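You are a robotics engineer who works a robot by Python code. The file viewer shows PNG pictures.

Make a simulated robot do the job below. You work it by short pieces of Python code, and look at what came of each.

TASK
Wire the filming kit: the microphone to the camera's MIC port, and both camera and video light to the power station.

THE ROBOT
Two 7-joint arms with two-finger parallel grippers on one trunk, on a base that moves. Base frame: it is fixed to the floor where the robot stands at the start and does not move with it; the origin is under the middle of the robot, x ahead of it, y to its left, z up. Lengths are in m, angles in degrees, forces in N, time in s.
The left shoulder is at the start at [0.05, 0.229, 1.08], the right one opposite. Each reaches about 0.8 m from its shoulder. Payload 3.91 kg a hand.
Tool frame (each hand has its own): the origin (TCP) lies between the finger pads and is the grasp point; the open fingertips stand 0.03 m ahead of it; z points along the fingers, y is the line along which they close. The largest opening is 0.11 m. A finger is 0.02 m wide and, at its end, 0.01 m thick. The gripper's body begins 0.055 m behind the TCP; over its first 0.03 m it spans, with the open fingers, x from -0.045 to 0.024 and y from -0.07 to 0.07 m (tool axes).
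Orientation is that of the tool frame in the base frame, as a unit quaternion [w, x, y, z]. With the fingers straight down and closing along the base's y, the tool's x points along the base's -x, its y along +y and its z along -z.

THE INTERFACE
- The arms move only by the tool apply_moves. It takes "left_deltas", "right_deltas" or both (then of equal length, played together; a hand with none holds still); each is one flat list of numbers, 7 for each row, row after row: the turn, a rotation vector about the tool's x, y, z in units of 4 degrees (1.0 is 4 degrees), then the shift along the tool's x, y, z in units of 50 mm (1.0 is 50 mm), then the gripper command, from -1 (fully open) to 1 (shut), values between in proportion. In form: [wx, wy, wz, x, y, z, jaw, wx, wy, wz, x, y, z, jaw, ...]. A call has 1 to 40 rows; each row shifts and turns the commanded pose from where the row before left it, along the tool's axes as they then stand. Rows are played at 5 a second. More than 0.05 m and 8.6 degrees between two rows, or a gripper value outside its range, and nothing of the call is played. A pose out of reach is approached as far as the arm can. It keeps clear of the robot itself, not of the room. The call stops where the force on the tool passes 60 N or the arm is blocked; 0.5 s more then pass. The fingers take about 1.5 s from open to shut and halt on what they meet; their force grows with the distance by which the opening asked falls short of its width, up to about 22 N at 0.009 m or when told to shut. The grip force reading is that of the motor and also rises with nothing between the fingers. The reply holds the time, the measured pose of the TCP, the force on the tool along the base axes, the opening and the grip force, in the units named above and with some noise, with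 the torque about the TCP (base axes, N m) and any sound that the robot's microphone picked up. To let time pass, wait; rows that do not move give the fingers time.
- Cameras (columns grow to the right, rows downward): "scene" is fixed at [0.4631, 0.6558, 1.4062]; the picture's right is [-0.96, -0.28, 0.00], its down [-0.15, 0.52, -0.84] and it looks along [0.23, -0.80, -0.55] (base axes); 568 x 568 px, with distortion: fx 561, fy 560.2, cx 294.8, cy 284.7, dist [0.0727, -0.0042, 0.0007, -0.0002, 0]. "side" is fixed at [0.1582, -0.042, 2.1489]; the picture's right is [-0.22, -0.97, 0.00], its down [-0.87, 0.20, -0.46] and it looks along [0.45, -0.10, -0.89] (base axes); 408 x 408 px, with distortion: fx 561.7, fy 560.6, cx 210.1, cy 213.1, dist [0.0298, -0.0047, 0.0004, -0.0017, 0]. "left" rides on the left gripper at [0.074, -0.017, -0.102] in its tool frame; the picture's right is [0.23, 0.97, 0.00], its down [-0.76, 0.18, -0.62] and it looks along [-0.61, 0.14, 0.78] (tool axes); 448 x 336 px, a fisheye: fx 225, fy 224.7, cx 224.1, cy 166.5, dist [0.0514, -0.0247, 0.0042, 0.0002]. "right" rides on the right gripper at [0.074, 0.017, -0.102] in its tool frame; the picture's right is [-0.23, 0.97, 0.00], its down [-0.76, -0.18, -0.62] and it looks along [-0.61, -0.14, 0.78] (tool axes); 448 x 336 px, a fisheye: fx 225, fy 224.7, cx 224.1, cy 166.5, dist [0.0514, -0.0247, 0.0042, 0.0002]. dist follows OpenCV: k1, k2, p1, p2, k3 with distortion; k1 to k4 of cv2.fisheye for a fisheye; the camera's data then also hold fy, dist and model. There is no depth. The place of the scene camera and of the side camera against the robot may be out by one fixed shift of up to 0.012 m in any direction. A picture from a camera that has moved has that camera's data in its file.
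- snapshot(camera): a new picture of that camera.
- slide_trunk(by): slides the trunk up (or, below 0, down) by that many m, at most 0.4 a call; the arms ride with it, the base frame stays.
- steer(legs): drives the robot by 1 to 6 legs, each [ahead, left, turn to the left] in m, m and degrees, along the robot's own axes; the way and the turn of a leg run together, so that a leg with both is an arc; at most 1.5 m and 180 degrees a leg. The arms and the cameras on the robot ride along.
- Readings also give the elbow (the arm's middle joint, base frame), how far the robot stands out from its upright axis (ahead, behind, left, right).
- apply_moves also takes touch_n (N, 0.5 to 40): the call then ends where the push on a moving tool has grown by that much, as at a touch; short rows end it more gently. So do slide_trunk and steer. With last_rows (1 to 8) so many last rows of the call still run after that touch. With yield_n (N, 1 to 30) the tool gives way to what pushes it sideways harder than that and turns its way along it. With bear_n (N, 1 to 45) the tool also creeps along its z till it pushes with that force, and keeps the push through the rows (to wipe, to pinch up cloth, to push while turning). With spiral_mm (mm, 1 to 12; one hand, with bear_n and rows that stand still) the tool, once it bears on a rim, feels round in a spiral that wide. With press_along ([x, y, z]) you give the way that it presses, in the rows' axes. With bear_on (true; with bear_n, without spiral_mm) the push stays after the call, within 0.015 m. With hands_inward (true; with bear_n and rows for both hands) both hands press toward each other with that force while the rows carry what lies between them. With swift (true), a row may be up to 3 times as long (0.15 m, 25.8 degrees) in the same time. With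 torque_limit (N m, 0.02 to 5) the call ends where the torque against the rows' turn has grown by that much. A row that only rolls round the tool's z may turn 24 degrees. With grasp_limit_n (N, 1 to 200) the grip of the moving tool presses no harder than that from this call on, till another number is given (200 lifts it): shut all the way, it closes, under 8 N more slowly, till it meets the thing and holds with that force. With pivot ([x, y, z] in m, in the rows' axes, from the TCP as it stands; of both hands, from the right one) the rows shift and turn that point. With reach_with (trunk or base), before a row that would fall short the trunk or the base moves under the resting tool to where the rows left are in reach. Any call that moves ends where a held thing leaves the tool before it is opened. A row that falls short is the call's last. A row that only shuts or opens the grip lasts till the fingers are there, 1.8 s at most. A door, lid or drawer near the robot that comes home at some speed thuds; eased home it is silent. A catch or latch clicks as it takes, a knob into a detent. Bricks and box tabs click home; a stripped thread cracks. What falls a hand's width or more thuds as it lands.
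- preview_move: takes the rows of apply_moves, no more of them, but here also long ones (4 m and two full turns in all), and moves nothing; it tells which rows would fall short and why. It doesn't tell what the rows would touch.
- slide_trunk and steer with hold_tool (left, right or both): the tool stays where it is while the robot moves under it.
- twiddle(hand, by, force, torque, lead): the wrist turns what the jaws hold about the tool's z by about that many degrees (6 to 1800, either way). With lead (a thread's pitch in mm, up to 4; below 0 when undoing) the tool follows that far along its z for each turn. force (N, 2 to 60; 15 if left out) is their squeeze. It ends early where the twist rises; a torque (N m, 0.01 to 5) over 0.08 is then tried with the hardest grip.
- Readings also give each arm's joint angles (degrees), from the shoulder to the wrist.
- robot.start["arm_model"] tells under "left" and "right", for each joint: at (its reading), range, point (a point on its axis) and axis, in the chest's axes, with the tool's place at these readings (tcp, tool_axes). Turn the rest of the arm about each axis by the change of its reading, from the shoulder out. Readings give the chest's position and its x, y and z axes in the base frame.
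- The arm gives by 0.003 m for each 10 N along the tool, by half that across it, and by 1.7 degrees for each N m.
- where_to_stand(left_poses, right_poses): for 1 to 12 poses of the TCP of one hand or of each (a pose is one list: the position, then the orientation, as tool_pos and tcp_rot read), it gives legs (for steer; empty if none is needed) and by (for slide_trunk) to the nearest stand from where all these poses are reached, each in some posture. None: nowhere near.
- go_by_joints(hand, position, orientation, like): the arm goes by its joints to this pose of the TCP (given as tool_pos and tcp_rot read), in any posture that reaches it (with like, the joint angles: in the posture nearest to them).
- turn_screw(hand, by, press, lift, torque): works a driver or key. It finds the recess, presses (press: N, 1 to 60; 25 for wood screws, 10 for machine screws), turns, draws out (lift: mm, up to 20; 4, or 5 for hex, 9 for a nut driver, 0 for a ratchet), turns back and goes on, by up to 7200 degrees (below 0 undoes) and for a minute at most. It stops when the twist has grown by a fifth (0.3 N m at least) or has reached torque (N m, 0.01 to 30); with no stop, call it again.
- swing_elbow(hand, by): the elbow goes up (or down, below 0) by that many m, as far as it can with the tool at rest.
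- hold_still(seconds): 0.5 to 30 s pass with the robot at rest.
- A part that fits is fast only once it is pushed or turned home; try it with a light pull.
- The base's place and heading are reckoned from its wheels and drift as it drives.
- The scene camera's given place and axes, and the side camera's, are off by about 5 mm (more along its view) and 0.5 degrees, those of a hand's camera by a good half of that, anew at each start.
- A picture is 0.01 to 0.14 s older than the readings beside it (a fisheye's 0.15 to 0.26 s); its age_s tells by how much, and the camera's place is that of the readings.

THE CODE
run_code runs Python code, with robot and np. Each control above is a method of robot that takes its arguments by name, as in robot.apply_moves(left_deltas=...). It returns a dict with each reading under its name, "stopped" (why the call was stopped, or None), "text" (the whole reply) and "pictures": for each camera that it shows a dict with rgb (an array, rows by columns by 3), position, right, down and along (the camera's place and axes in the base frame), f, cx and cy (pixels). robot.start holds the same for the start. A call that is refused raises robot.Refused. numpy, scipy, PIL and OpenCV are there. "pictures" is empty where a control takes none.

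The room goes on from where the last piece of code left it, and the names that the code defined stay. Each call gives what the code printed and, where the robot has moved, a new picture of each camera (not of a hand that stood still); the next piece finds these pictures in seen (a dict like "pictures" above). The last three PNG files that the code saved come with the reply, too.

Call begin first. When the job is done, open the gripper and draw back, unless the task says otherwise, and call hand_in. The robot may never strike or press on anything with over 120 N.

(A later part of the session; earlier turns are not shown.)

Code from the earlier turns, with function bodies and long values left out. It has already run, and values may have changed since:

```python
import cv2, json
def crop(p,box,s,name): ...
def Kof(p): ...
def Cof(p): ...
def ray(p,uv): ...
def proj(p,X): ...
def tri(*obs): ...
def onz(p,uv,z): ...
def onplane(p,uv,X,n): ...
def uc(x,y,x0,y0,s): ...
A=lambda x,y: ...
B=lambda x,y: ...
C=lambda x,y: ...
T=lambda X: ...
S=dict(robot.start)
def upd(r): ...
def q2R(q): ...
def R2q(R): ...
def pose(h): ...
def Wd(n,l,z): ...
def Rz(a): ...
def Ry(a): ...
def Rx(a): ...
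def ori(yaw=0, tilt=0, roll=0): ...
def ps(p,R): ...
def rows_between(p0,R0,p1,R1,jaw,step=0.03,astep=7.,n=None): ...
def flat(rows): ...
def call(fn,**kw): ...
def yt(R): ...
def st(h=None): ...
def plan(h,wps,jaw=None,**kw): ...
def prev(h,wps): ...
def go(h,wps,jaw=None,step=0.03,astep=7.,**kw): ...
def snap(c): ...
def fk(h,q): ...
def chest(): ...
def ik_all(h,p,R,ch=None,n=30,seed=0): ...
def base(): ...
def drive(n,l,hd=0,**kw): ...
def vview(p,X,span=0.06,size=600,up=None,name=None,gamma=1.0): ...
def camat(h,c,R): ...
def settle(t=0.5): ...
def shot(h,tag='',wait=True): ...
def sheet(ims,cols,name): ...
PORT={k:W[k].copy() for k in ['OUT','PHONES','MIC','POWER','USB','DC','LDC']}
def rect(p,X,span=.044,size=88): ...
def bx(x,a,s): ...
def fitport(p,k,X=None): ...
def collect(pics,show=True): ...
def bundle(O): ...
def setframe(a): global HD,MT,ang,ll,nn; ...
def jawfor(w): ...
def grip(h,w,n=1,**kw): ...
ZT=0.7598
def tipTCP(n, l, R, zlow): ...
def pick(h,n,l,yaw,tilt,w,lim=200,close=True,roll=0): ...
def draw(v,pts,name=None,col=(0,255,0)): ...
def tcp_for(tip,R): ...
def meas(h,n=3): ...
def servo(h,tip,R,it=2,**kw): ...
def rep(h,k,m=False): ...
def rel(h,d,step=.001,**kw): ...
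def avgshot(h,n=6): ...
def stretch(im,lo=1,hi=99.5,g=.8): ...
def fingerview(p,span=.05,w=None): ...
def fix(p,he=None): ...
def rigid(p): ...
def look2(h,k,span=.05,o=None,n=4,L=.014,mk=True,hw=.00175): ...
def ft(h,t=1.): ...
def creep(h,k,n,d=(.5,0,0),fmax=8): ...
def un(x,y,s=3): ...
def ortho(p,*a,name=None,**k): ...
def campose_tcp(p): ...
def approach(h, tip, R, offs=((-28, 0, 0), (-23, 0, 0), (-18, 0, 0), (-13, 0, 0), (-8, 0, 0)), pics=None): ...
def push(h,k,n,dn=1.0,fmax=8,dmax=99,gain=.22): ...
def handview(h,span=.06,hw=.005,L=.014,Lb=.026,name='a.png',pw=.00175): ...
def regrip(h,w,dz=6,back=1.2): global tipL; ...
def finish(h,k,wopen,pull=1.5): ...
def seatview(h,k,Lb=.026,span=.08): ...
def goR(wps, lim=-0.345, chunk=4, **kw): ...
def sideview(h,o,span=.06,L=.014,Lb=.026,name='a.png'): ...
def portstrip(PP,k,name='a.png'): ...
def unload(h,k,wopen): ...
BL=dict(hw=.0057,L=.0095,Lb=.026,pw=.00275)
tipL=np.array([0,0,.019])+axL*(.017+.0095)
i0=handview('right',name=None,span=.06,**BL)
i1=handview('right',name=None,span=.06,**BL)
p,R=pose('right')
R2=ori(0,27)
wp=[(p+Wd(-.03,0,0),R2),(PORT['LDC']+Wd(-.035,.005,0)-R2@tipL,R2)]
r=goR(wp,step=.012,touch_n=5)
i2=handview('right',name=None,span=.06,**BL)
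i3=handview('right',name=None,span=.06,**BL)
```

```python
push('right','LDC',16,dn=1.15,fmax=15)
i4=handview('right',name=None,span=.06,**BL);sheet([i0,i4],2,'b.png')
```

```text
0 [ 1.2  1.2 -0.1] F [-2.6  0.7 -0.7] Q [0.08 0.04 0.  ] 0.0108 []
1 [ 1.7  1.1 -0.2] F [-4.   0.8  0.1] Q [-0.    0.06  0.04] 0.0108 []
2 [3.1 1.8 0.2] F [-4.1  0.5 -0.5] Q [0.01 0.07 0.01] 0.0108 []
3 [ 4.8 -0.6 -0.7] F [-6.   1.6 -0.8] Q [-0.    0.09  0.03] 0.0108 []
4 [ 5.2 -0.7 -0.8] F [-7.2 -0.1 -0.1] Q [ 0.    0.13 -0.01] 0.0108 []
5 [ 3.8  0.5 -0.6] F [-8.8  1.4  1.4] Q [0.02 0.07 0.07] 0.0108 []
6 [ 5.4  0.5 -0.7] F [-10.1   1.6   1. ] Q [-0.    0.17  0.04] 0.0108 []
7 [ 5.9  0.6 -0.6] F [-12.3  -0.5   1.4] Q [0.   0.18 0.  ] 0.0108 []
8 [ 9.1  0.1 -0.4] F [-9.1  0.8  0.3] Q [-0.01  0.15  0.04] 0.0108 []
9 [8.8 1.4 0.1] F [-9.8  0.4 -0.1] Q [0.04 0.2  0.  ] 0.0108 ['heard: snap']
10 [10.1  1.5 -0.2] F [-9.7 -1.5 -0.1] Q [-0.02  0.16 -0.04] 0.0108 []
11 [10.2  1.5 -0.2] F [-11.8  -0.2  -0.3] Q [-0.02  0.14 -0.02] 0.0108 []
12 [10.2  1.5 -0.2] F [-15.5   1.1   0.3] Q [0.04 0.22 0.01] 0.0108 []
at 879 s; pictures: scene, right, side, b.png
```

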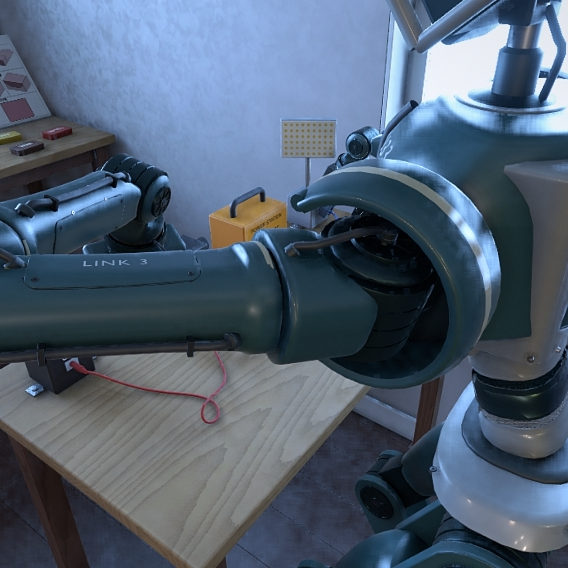

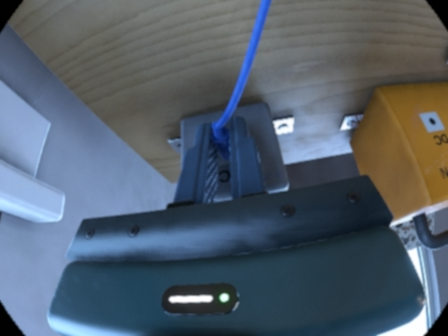

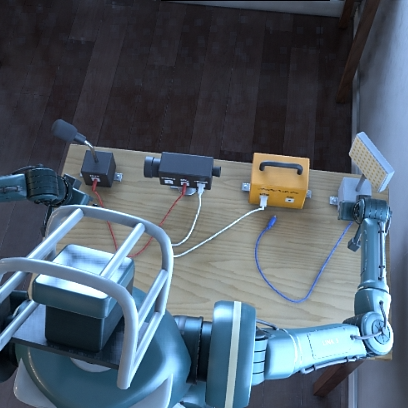

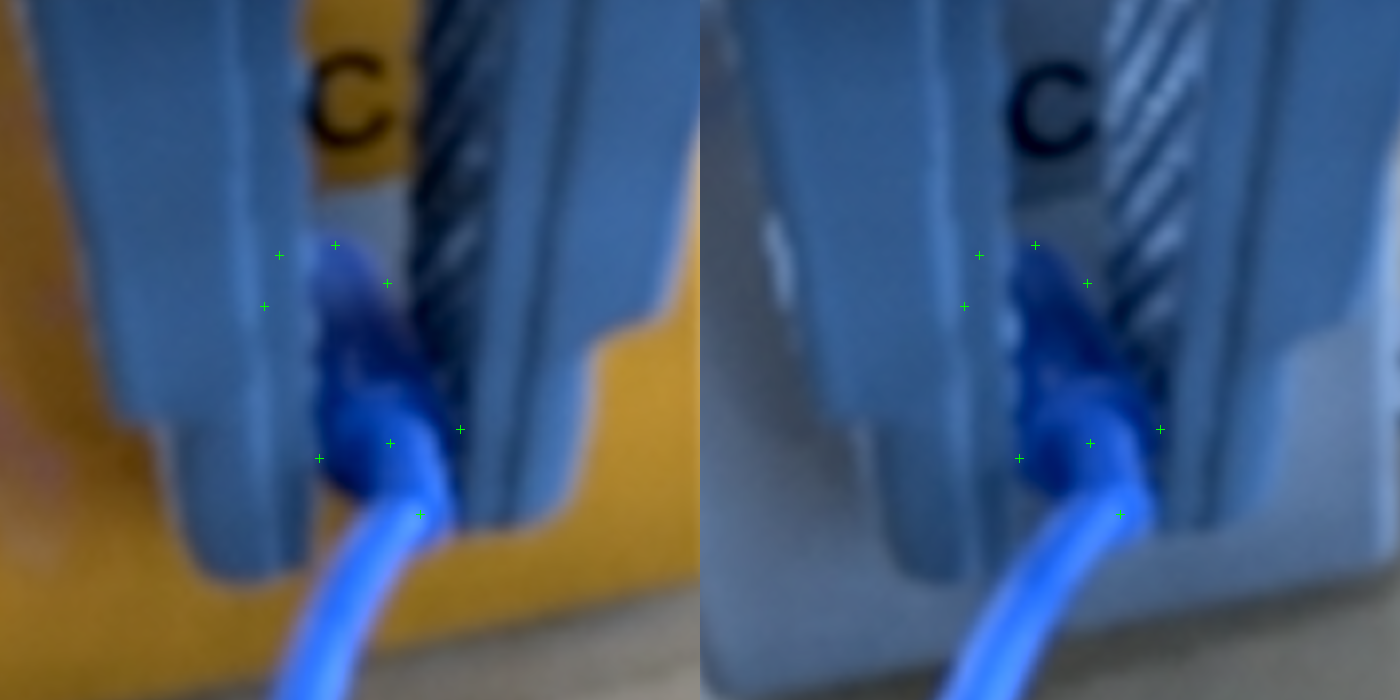

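```python
finish('right','LDC',.026)
p,R=pose('right');goR([(p+Wd(-.012,0,.04),R),(p+Wd(-.05,0.01,.05),R)],step=.008,touch_n=4);grip('right',.11)
goR([(Wd(.81,-.225,.86),ori(-30,25))]);settle()
sheet([seatview('right','LDC')],1,'a.png')
goR([(Wd(.80,-.13,.87),ori(-15,10)),(Wd(.83,-.085,.85),ori(-8,5))]);a=shot('right');st('right')
ortho(a,.78,.90,-.13,-.01,z=ZT+.0057,res=.00015,name='b.png',grid=.01);
```

```text
0 [10.2  1.5 -0.2] F [-12.7  -0.2   1. ] Q [-0.01  0.18  0.01] 0.0108 []
0 [10.2  1.4 -0.1] F [-6.5 -1.1  0.2] Q [-0.02  0.14 -0.03] 0.0108 []
0 [10.2  1.5 -0.3] F [-6.5 -0.1  0.7] Q [-0.03  0.13  0.02] 0.0108 []
0 [10.2  1.5 -0.3] F [-2.   0.3  0.7] Q [-0.04  0.09 -0.02] 0.0108 []
0 [10.2  1.5 -0.3] F [ 0.5 -2.6  1. ] Q [ 0.    0.02 -0.05] 0.0108 []
0 [10.2  1.5 -0.3] F [ 3.3 -1.1 -0.4] Q [-0.02  0.02 -0.05] 0.0108 []
0 [10.2  1.6 -0.1] F [-0.6 -0.6 -0.3] Q [-0.02  0.07 -0.01] 0.0108 []
1 [10.3  1.6 -0.1] F [-3.2  0.4 -0.1] Q [0.03 0.1  0.02] 0.0108 []
0 [10.2  1.5 -0.1] F [-0.2  0.   0.2] Q [0.01 0.1  0.03] 0.0108 []
min elbow l -0.301
min elbow l -0.292
min elbow l -0.259
right T [ 0.8293 -0.0849  0.8507] yaw/tilt/roll [-7.8  4.9 -0.1] F [-0.4  0.   0. ] w 0.1099 gf 0.1 q [37.7, 43.7, -35.6, 93.1, 52.1, -98.2, 36.4] elb [ 0.549 -0.213  0.988]
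at 906 s; pictures: scene, right, side, a.png, b.png
```

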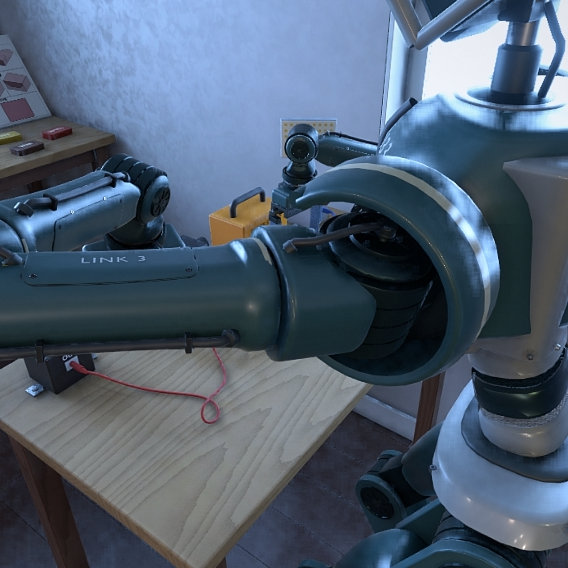

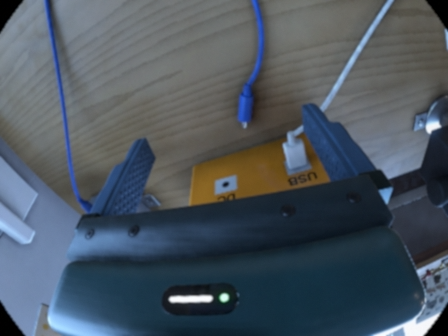

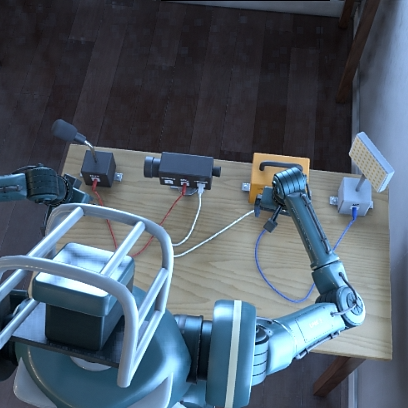

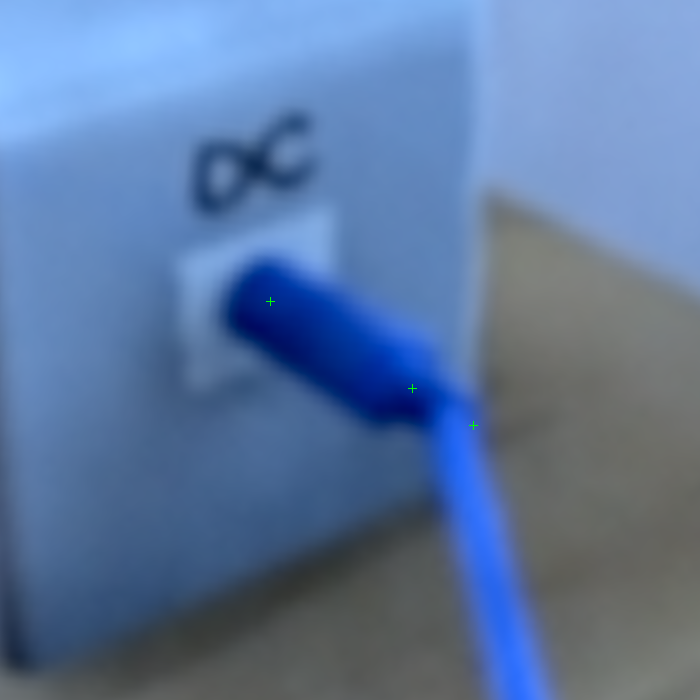

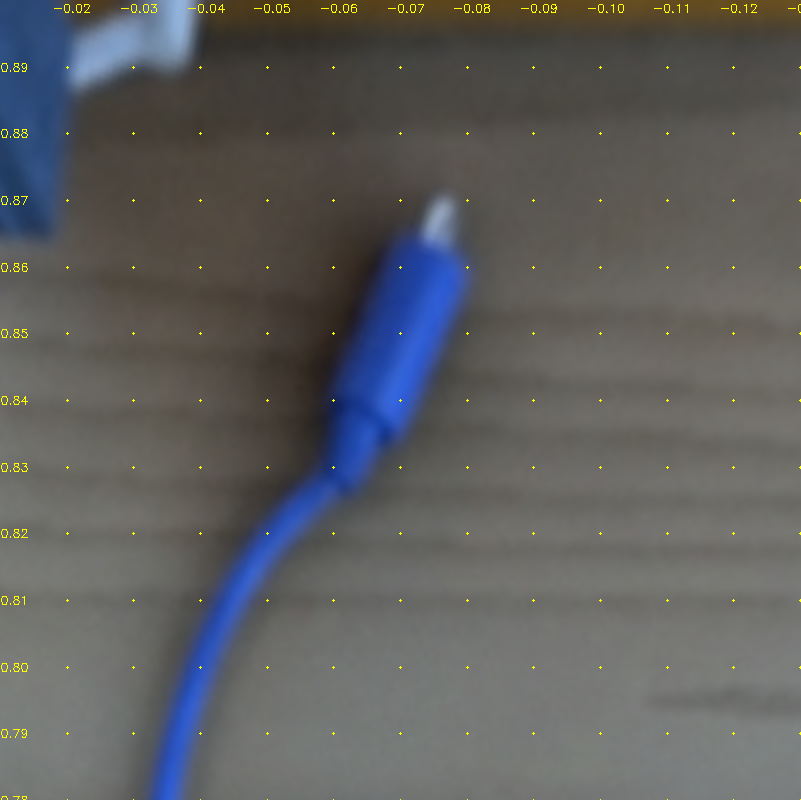

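```python
ok=pick('right',.837,-.0655,-3,0,.025,lim=12)
if ok:
    p,R=pose('right')
    r=go('right',[(p+Wd(-.003,-.003,.012),R),(Wd(.805,-.108,.802),ori(0,0)),(Wd(.805,-.108,.7915),None)],step=.006,touch_n=3);st('right')
    grip('right',.024);go('right',[(Wd(.805,-.108,.83),None)],step=.01);grip('right',.08)
    go('right',[(Wd(.825,-.108,.825),None)]);a=shot('right')
    ortho(a,.76,.86,-.15,-.06,z=ZT+.0057,res=.000125,name='b.png',grid=.01);
```

```text
STOPPED: stopped in row 15 (right hand): the force on the tool changed by as much as was asked; the commanded pose now lies on the row's line, as far along as the tool got
low corner over table mm 1.1 xy err [1.4 0.3 1.1]
right T [ 0.8381 -0.0647  0.7909] yaw/tilt/roll [-3.1  0.  -0.1] F [ 0.4 -0.3 -0.3] w 0.0107 gf 11.3 q [38.3, 37.2, -40.4, 81.5, 50.0, -94.1, 29.2] elb [ 0.56  -0.188  0.972]
right T [ 0.8043 -0.1096  0.7896] yaw/tilt/roll [ 0.1 -0.   0.1] F [-0.2 -0.7  0.2] w 0.0107 gf 10.4 q [32.2, 45.7, -37.2, 88.3, 53.6, -92.3, 24.8] elb [ 0.525 -0.223  0.982]
at 922 s; pictures: scene, right, side, b.png
```

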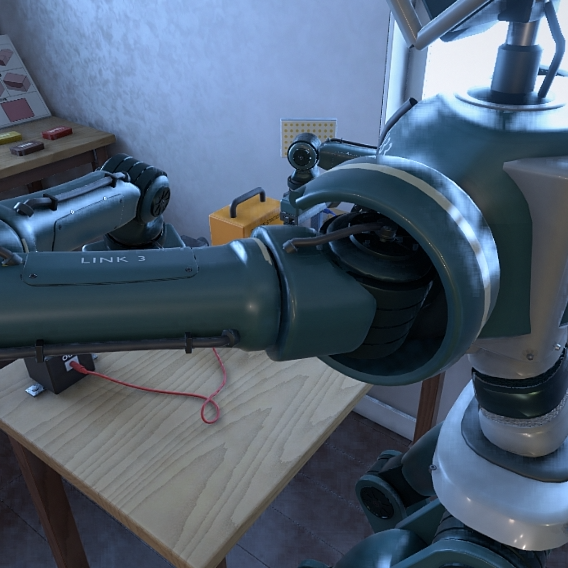

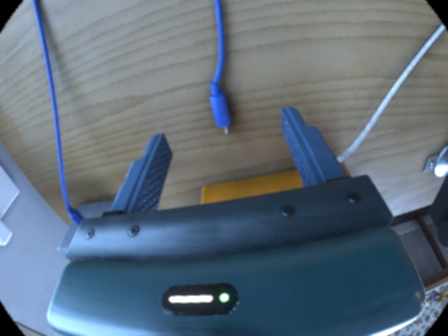

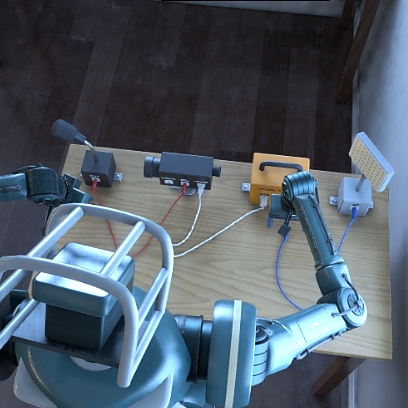

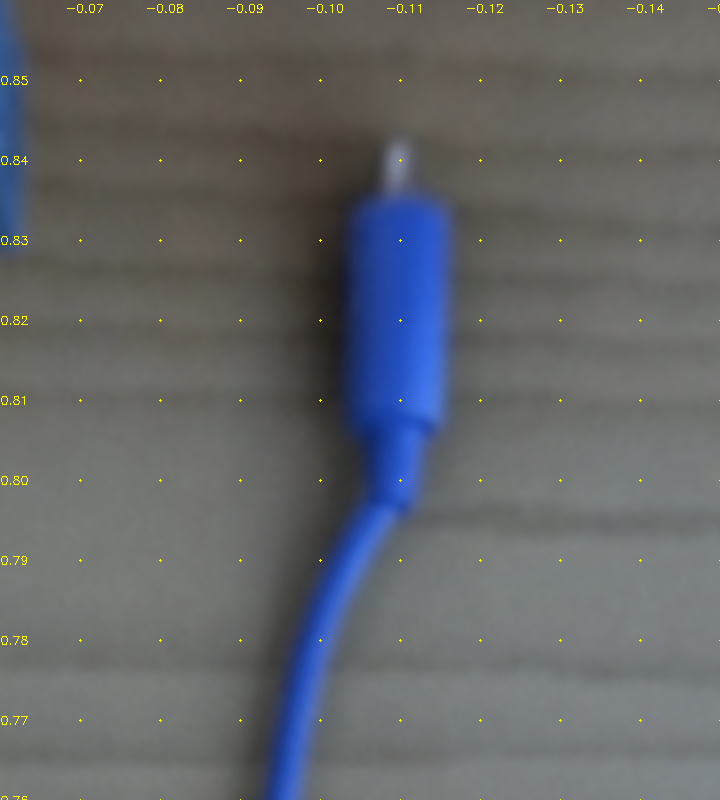

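```python
ok=pick('right',.8182,-.1095,-1.3,0,.026,lim=15)
tipL=np.array([-.0235,0,.0243]);axL=np.array([-1.,0,0])
if ok:
    p,R=pose('right');r=go('right',[(p+[0,0,.02],None),(Wd(.83,-.105,.829),ori(0,0))],step=.008,astep=4);st('right')
    i1=handview('right',name='b.png',**BL)
    if not r['stopped']:
        PP=[];approach('right',PORT['DC'],ori(0,0),offs=((-28,5,0),(-23,5,0),(-18,5,0),(-13,5,0),(-8,5,0)),pics=PP);st('right')
        portstrip(PP,'DC')
```

```text
low corner over table mm 1.4 xy err [0.7 0.4 1.4]
right T [ 0.8196 -0.1099  0.7897] yaw/tilt/roll [-1.1 -0.2  0.4] F [0.1 0.  0. ] w 0.0109 gf 14.1 q [34.3, 43.7, -37.1, 84.3, 53.2, -92.6, 23.7] elb [ 0.54  -0.213  0.98 ]
right T [ 0.8306 -0.1034  0.8296] yaw/tilt/roll [-0.4 -0.3 -0.3] F [ 0.3  0.4 -0.1] w 0.0109 gf 13.8 q [38.8, 43.3, -36.9, 85.7, 54.0, -98.2, 24.2] elb [ 0.55  -0.209  0.994]
mean err mm [-1.36 -1.41 -0.13] sd [0.43 0.92 0.52] rot [ 0.02 -0.11  0.23]
right T [ 0.8689 -0.1044  0.8278] yaw/tilt/roll [0.2 0.1 0. ] F [ 0.1  0.3 -0.3] w 0.0109 gf 13.9 q [44.8, 38.3, -38.6, 74.6, 52.0, -96.7, 19.0] elb [ 0.579 -0.187  0.996]
at 939 s; pictures: scene, right, side, b.png, a.png
```

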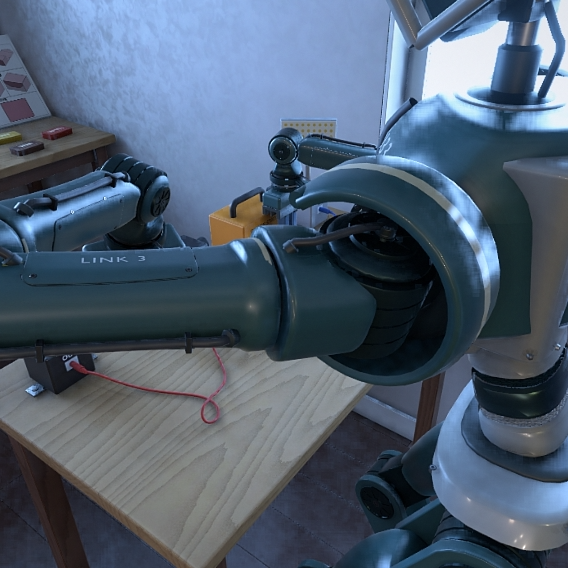

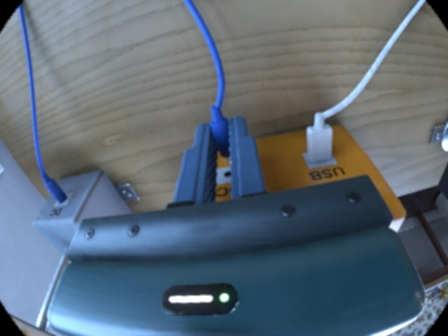

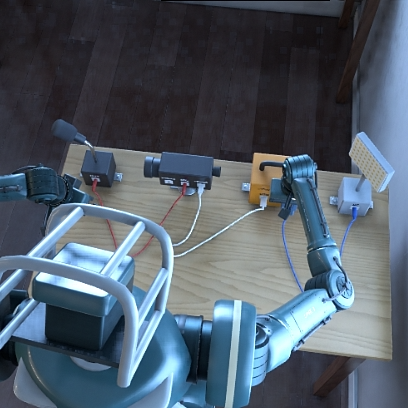

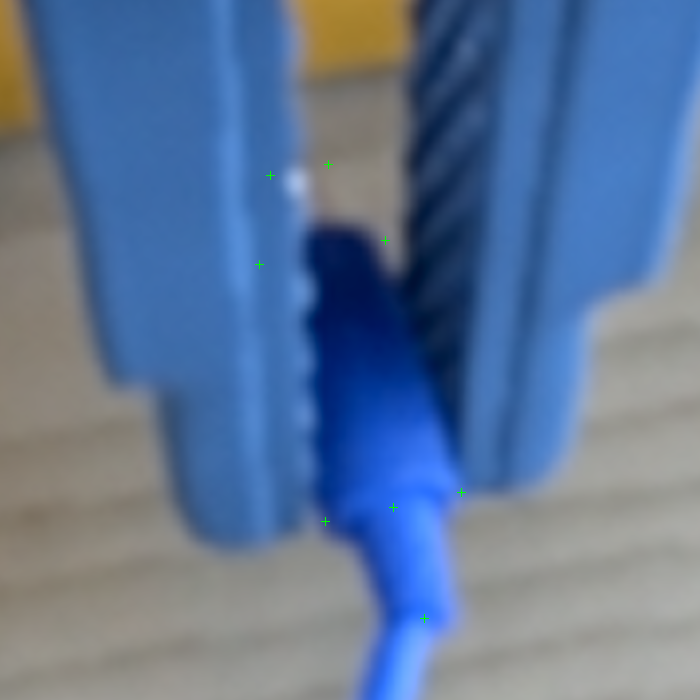

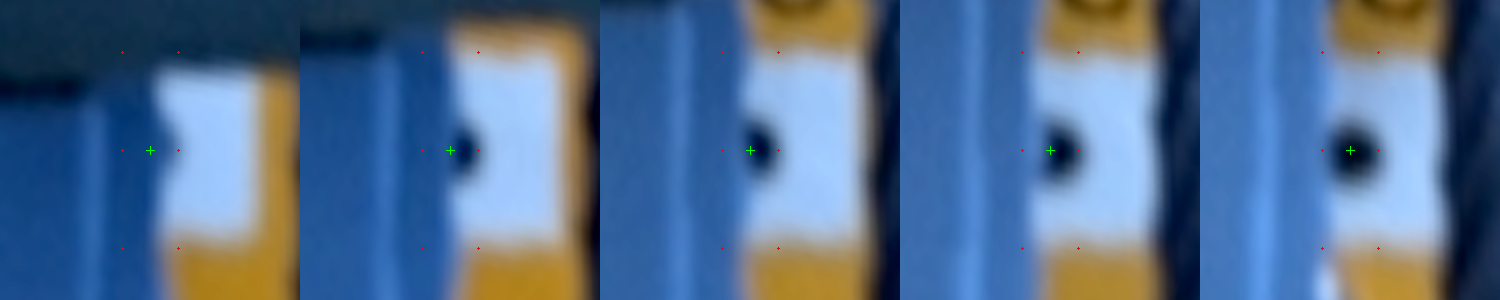

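```python
rel('right',(4.5,-5.3,0),step=.002);print(ft('right'))
creep('right','DC',8,d=(1.0,0,0),fmax=2.3)
push('right','DC',5,dn=.9,fmax=6.5,dmax=4)
i1=handview('right',name='b.png',span=.05,**BL)
```

```text
(array([-0.5072,  0.7699, -0.7   ]), array([ 0.0058,  0.0129, -0.01  ]))
0 [-3.1  0.7 -0.3] F [-1.4  0.1 -0.9] Q [-0.01 -0.   -0.02] 0.0109 []
1 [-1.3  1.1 -0.7] F [ 0.3  0.6 -0.1] Q [-0.01 -0.03  0.01] 0.0109 []
2 [-1.   0.9 -0.5] F [0.2 0.8 0.3] Q [-0.02 -0.04 -0.01] 0.0109 []
3 [1.3 0.9 0.1] F [0.8 1.  0. ] Q [0.02 0.01 0.01] 0.0109 []
4 [1.2 0.9 0.1] F [ 0.3 -0.1 -1. ] Q [-0.02  0.02  0.03] 0.0109 []
5 [ 1.4  1.2 -0.4] F [-2.2  0.5 -0.8] Q [-0.01  0.02  0.01] 0.0109 []
0 [ 2.9  0.7 -0.8] F [-3.2  0.2 -0.2] Q [0.07 0.07 0.03] 0.0109 []
1 [ 3.3  0.7 -0.7] F [-3.2  1.7  0.1] Q [-0.01  0.1   0.04] 0.0109 []
2 [ 4.3  0.7 -0.3] F [-6.1 -0.5  0.2] Q [-0.03  0.1   0.02] 0.0109 []
at 955 s; pictures: scene, right, side, b.png
```

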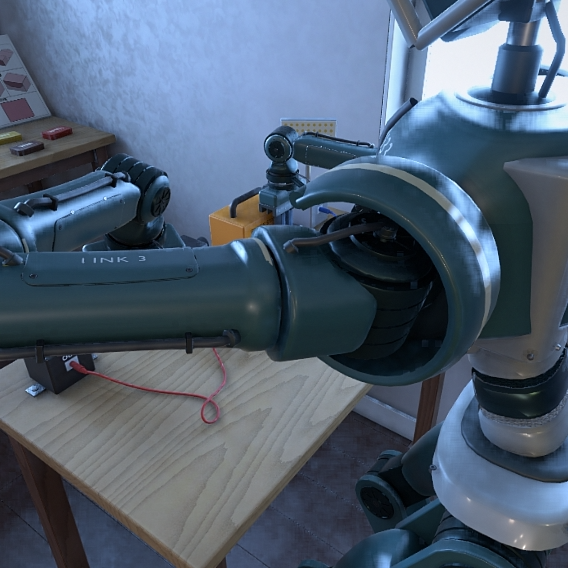

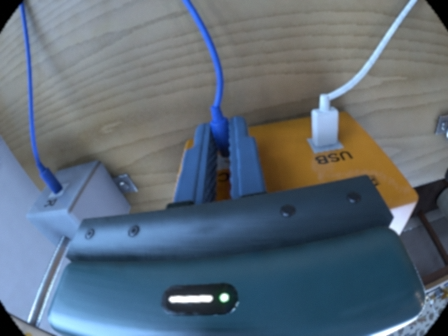

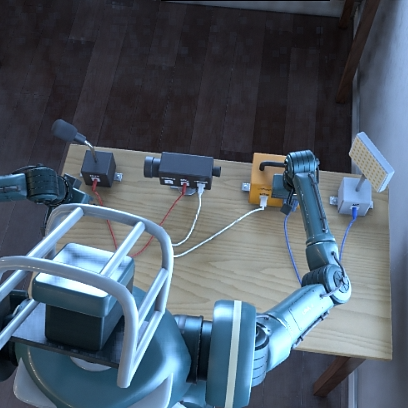

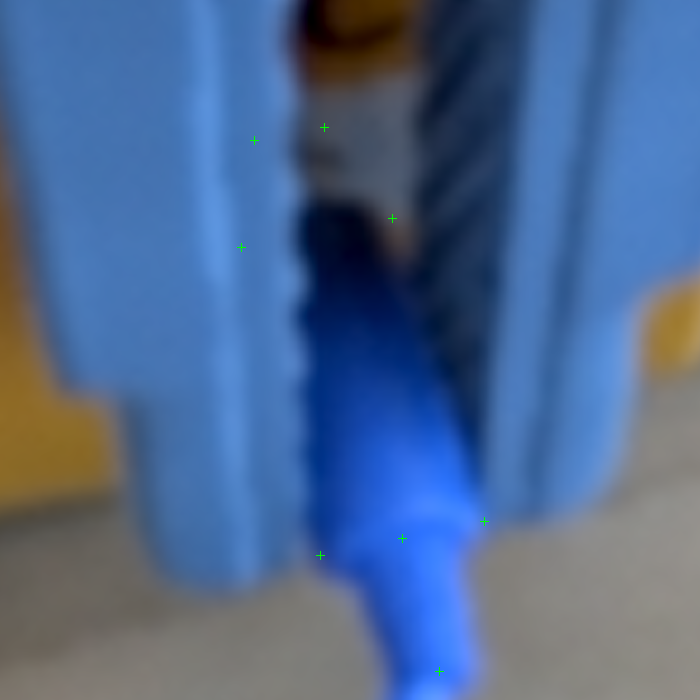

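```python
push('right','DC',12,dn=1.1,fmax=14,dmax=11.2)
i2=handview('right',name=None,span=.05,**BL);sheet([i1,i2],2,'b.png')
```

```text
0 [ 4.5  0.7 -0.3] F [-5.9 -0.1 -0.1] Q [-0.    0.12 -0.01] 0.0109 []
1 [ 4.5  1.5 -0.8] F [-8.9  1.5  0.2] Q [0.03 0.18 0.  ] 0.0109 []
2 [5.2 0.7 0.4] F [-10.8   0.2   1.7] Q [0.02 0.22 0.01] 0.0109 []
3 [5.5 0.7 0.4] F [-11.    0.2   2.2] Q [0.04 0.23 0.03] 0.0109 []
4 [7.4 0.3 0.5] F [-9.2 -0.2  1.4] Q [0.02 0.21 0.  ] 0.0109 []
5 [7.6 0.3 0.5] F [-9.1  0.8 -0.9] Q [0.02 0.25 0.04] 0.0109 []
6 [11.1  1.6 -0.6] F [-10.2  -0.    0.5] Q [0.02 0.22 0.03] 0.0109 ['heard: snap']
7 [11.1  1.6 -0.5] F [-11.3  -0.1   0.6] Q [-0.04  0.26  0.  ] 0.0109 []
8 [11.5  1.6 -0.6] F [-14.6   0.5   2.3] Q [-0.04  0.35 -0.02] 0.0109 []
at 968 s; pictures: scene, right, side, b.png
```

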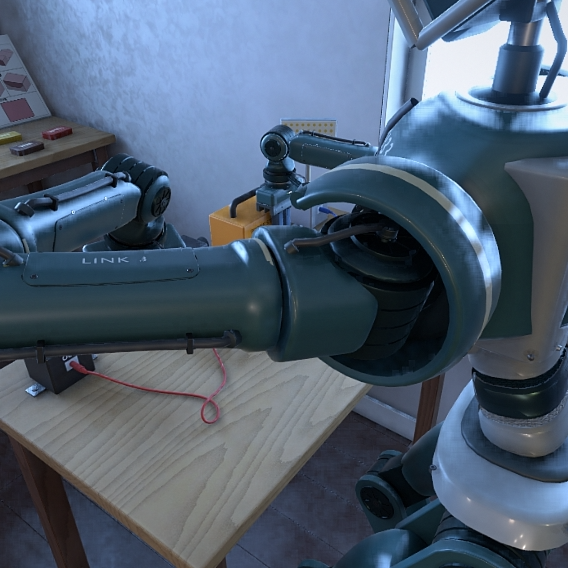

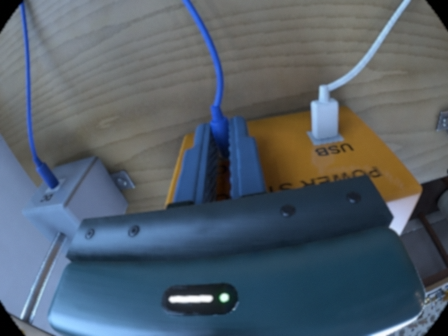

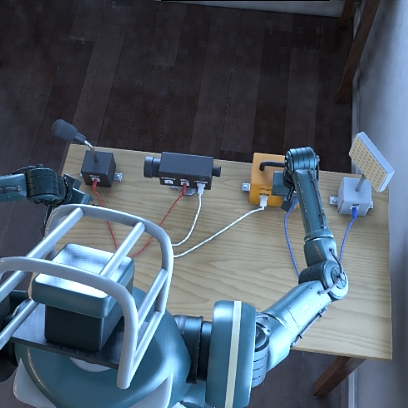

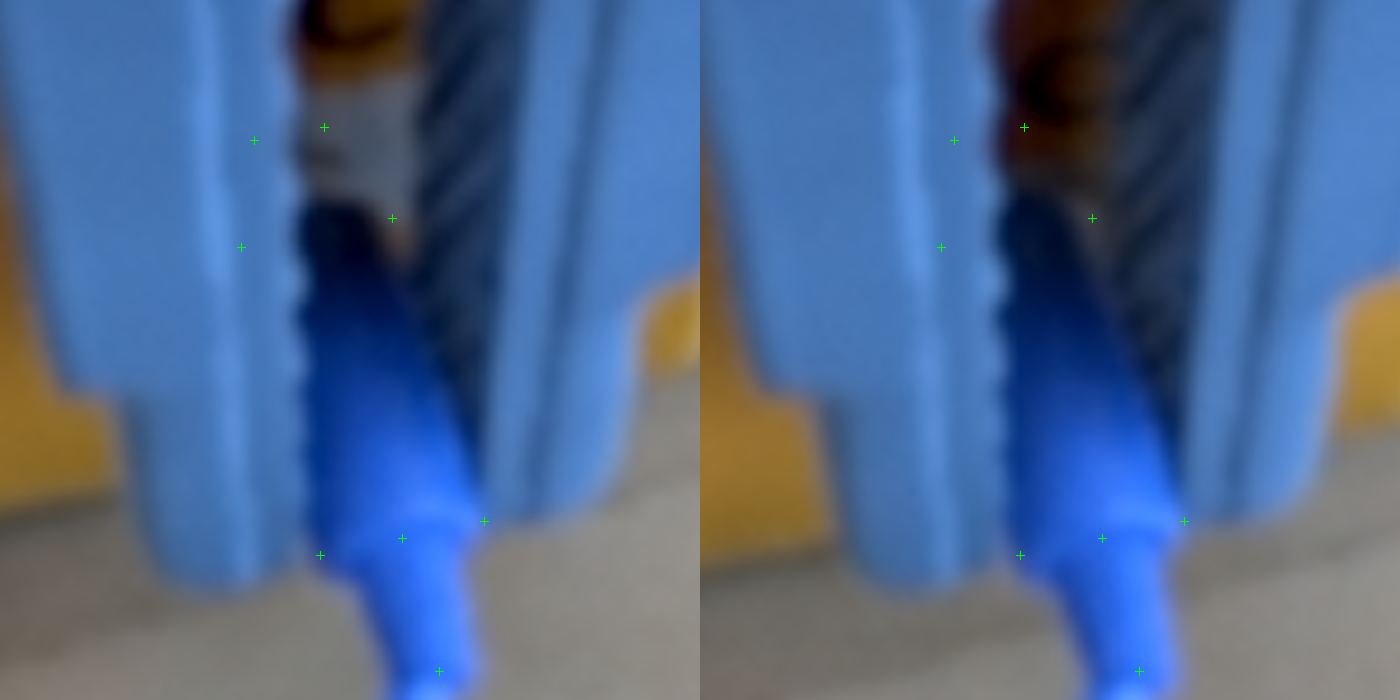

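```python
finish('right','DC',.026)
p,R=pose('right');goR([(p+Wd(-.004,0,.045),R),(Wd(.82,-.11,.89),ori(10,15))],step=.008,touch_n=4);grip('right',.11)
goR([(Wd(.82,-.12,.865),ori(40,30))]);settle();st('right')
ims=[seatview('right','DC'),seatview('right','USB',.0247)]
goR([(Wd(.81,-.20,.875),ori(-35,25))]);settle();ims.append(seatview('right','LDC'))
goR([(Wd(.78,-.10,.98),ori(0,20))])
go('left',[(Wd(.80,.40,.90),ori(35,25))],touch_n=5);settle();ims2=[seatview('left','OUT')]
go('left',[(Wd(.81,.19,.91),ori(-30,20))],touch_n=5);settle();ims2+=[seatview('left','MIC'),seatview('left','POWER',.0245)]
go('left',[(Wd(.75,.36,.99),ori(0,20))]);st()
sheet([cv2.resize(m,(500,500),interpolation=cv2.INTER_AREA) for m in ims2+[ims[1],ims[0],ims[2]]],3,'a.png')
```

```text
0 [11.5  1.6 -0.7] F [-11.1  -0.1  -1.8] Q [-0.04  0.37 -0.03] 0.0109 []
0 [11.4  1.6 -0.6] F [-5.8  0.  -1.1] Q [0.03 0.21 0.  ] 0.0109 []
0 [11.5  1.6 -0.6] F [-2.6 -1.4 -0.7] Q [0.01 0.14 0.01] 0.0109 []
0 [11.4  1.6 -0.5] F [-0.2 -0.1  0.9] Q [ 0.    0.05 -0.01] 0.0109 []
0 [11.3  1.6 -0.5] F [ 2.3 -1.7  0.7] Q [-0.04  0.03 -0.03] 0.0109 []
0 [11.4  1.6 -0.5] F [-3.6 -1.3  1.7] Q [-0.01  0.1  -0.01] 0.0109 []
1 [11.4  1.7 -0.6] F [-4.2  1.6  0.3] Q [ 0.03  0.14 -0.02] 0.0109 []
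0 [11.4  1.6 -0.5] F [ 0.1  1.  -3.5] Q [ 0.02  0.04 -0.02] 0.0109 []
min elbow l -0.251
min elbow l -0.275
right T [ 0.82   -0.1199  0.8653] yaw/tilt/roll [39.7 30.2 -0.2] F [0.6 0.  0. ] w 0.11 gf 0.1 q [19.2, 61.5, -23.8, 101.0, 72.9, -64.4, -19.7] elb [ 0.461 -0.275  1.023]
min elbow l -0.283
min elbow l -0.273
left T [0.753 0.36  0.991] yaw/tilt/roll [-0.5 19.7 -0. ] F [0.3 0.6 0.3] w 0.11 gf 0.0 q [103.4, 42.6, -103.4, 124.1, 76.2, -77.5, 81.9] elb [0.61  0.649 1.215]
right T [ 0.7808 -0.1014  0.981 ] yaw/tilt/roll [-0.2 20.   0.2] F [ 0.2 -0.   1. ] w 0.11 gf 0.0 q [33.1, 58.5, -20.6, 119.8, 60.4, -100.7, 37.7] elb [ 0.499 -0.27   1.033]
at 1015 s; pictures: scene, right, left, side, a.png
```

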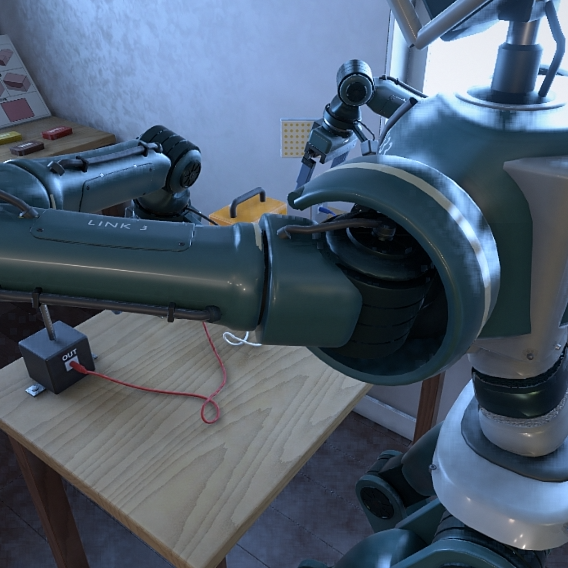

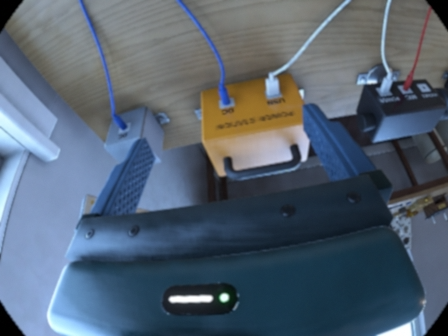

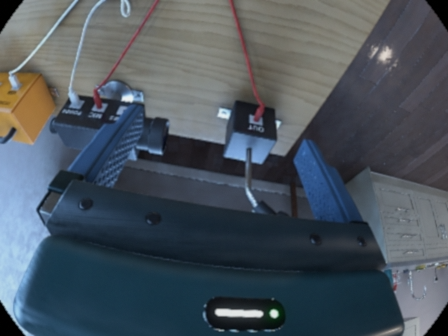

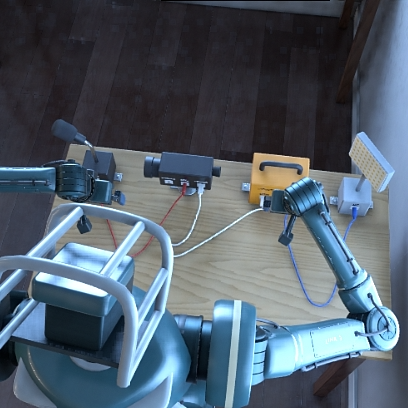

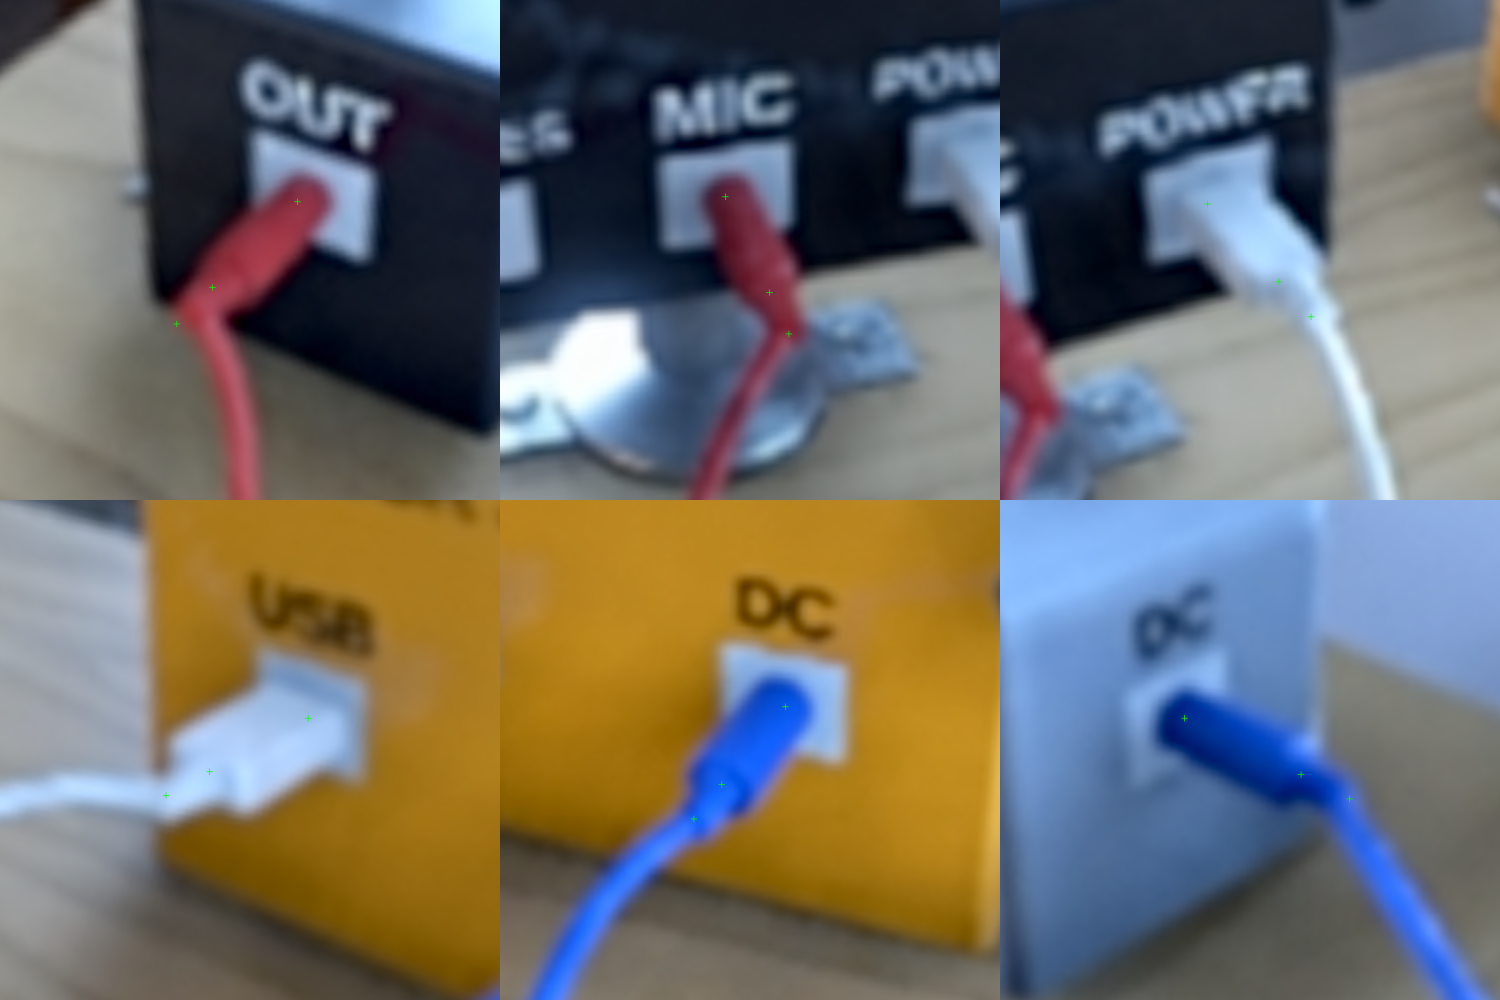

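```python
r=call('steer',legs=[[-0.23,0,0]],touch_n=8);settle(3);st()
crop(snap('side'),(30,110,408,340),4,'a.png')
```

```text
left T [0.5223 0.3529 0.9901] yaw/tilt/roll [-0.7 19.6 -0. ] F [ 0.2 -0.8  0.2] w 0.11 gf 0.0 q [103.4, 42.5, -103.4, 123.9, 76.2, -77.6, 81.9] elb [0.383 0.644 1.215]
right T [ 0.5481 -0.1063  0.9812] yaw/tilt/roll [-0.3 20.1  0.1] F [-0.9 -0.4 -0.8] w 0.11 gf 0.1 q [33.1, 58.5, -20.6, 119.8, 60.4, -100.7, 37.7] elb [ 0.269 -0.27   1.03 ]
at 1023 s; pictures: scene, right, left, side, a.png
```

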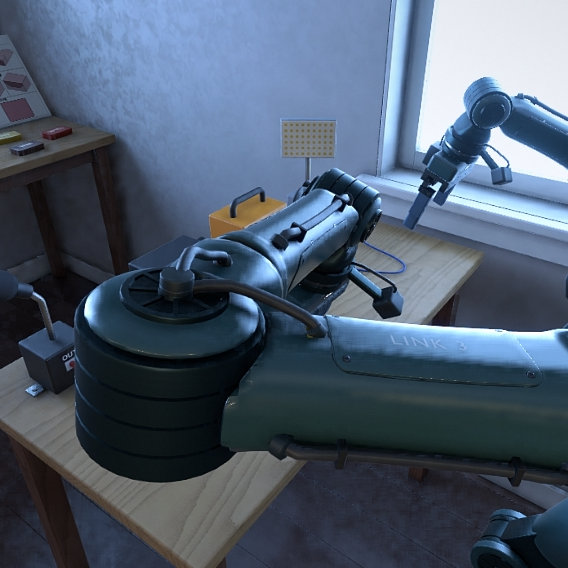

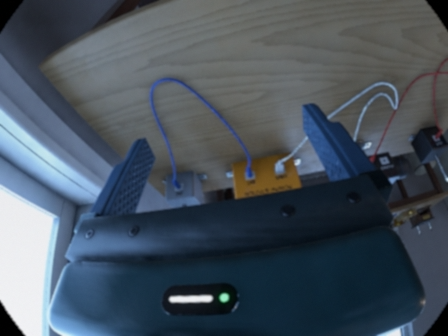

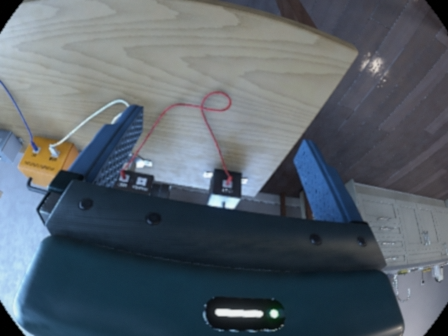

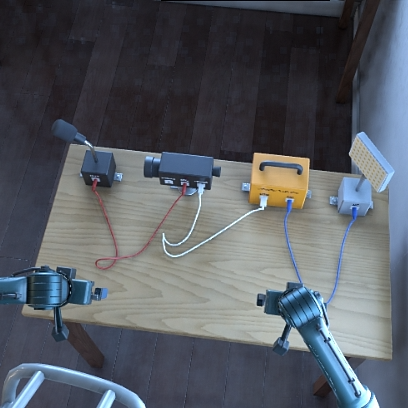

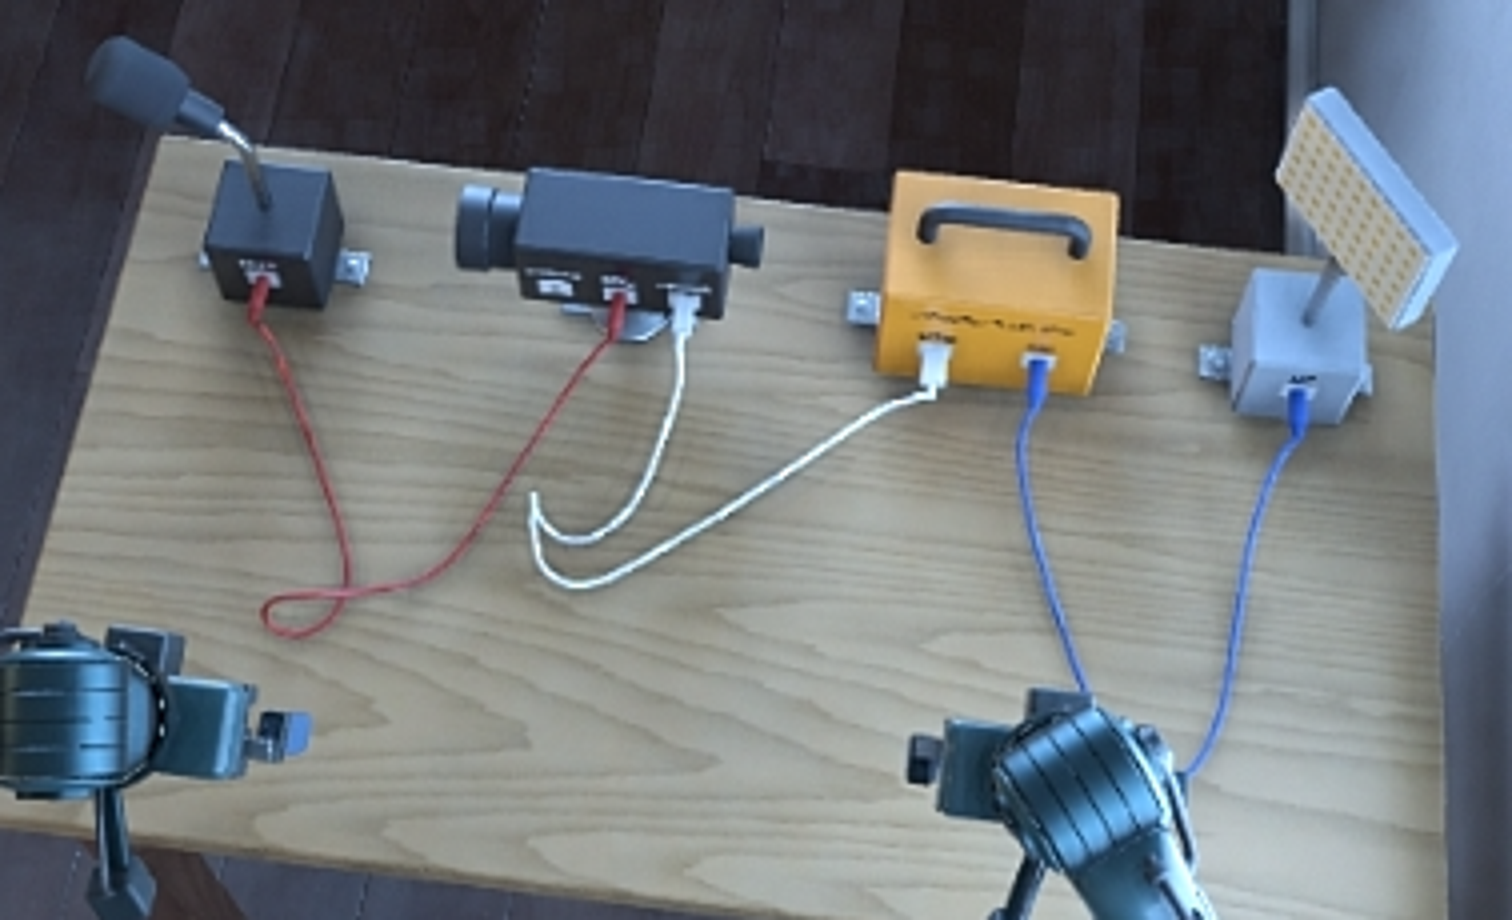

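Request:
hand_in()

```text
Handed in.
```

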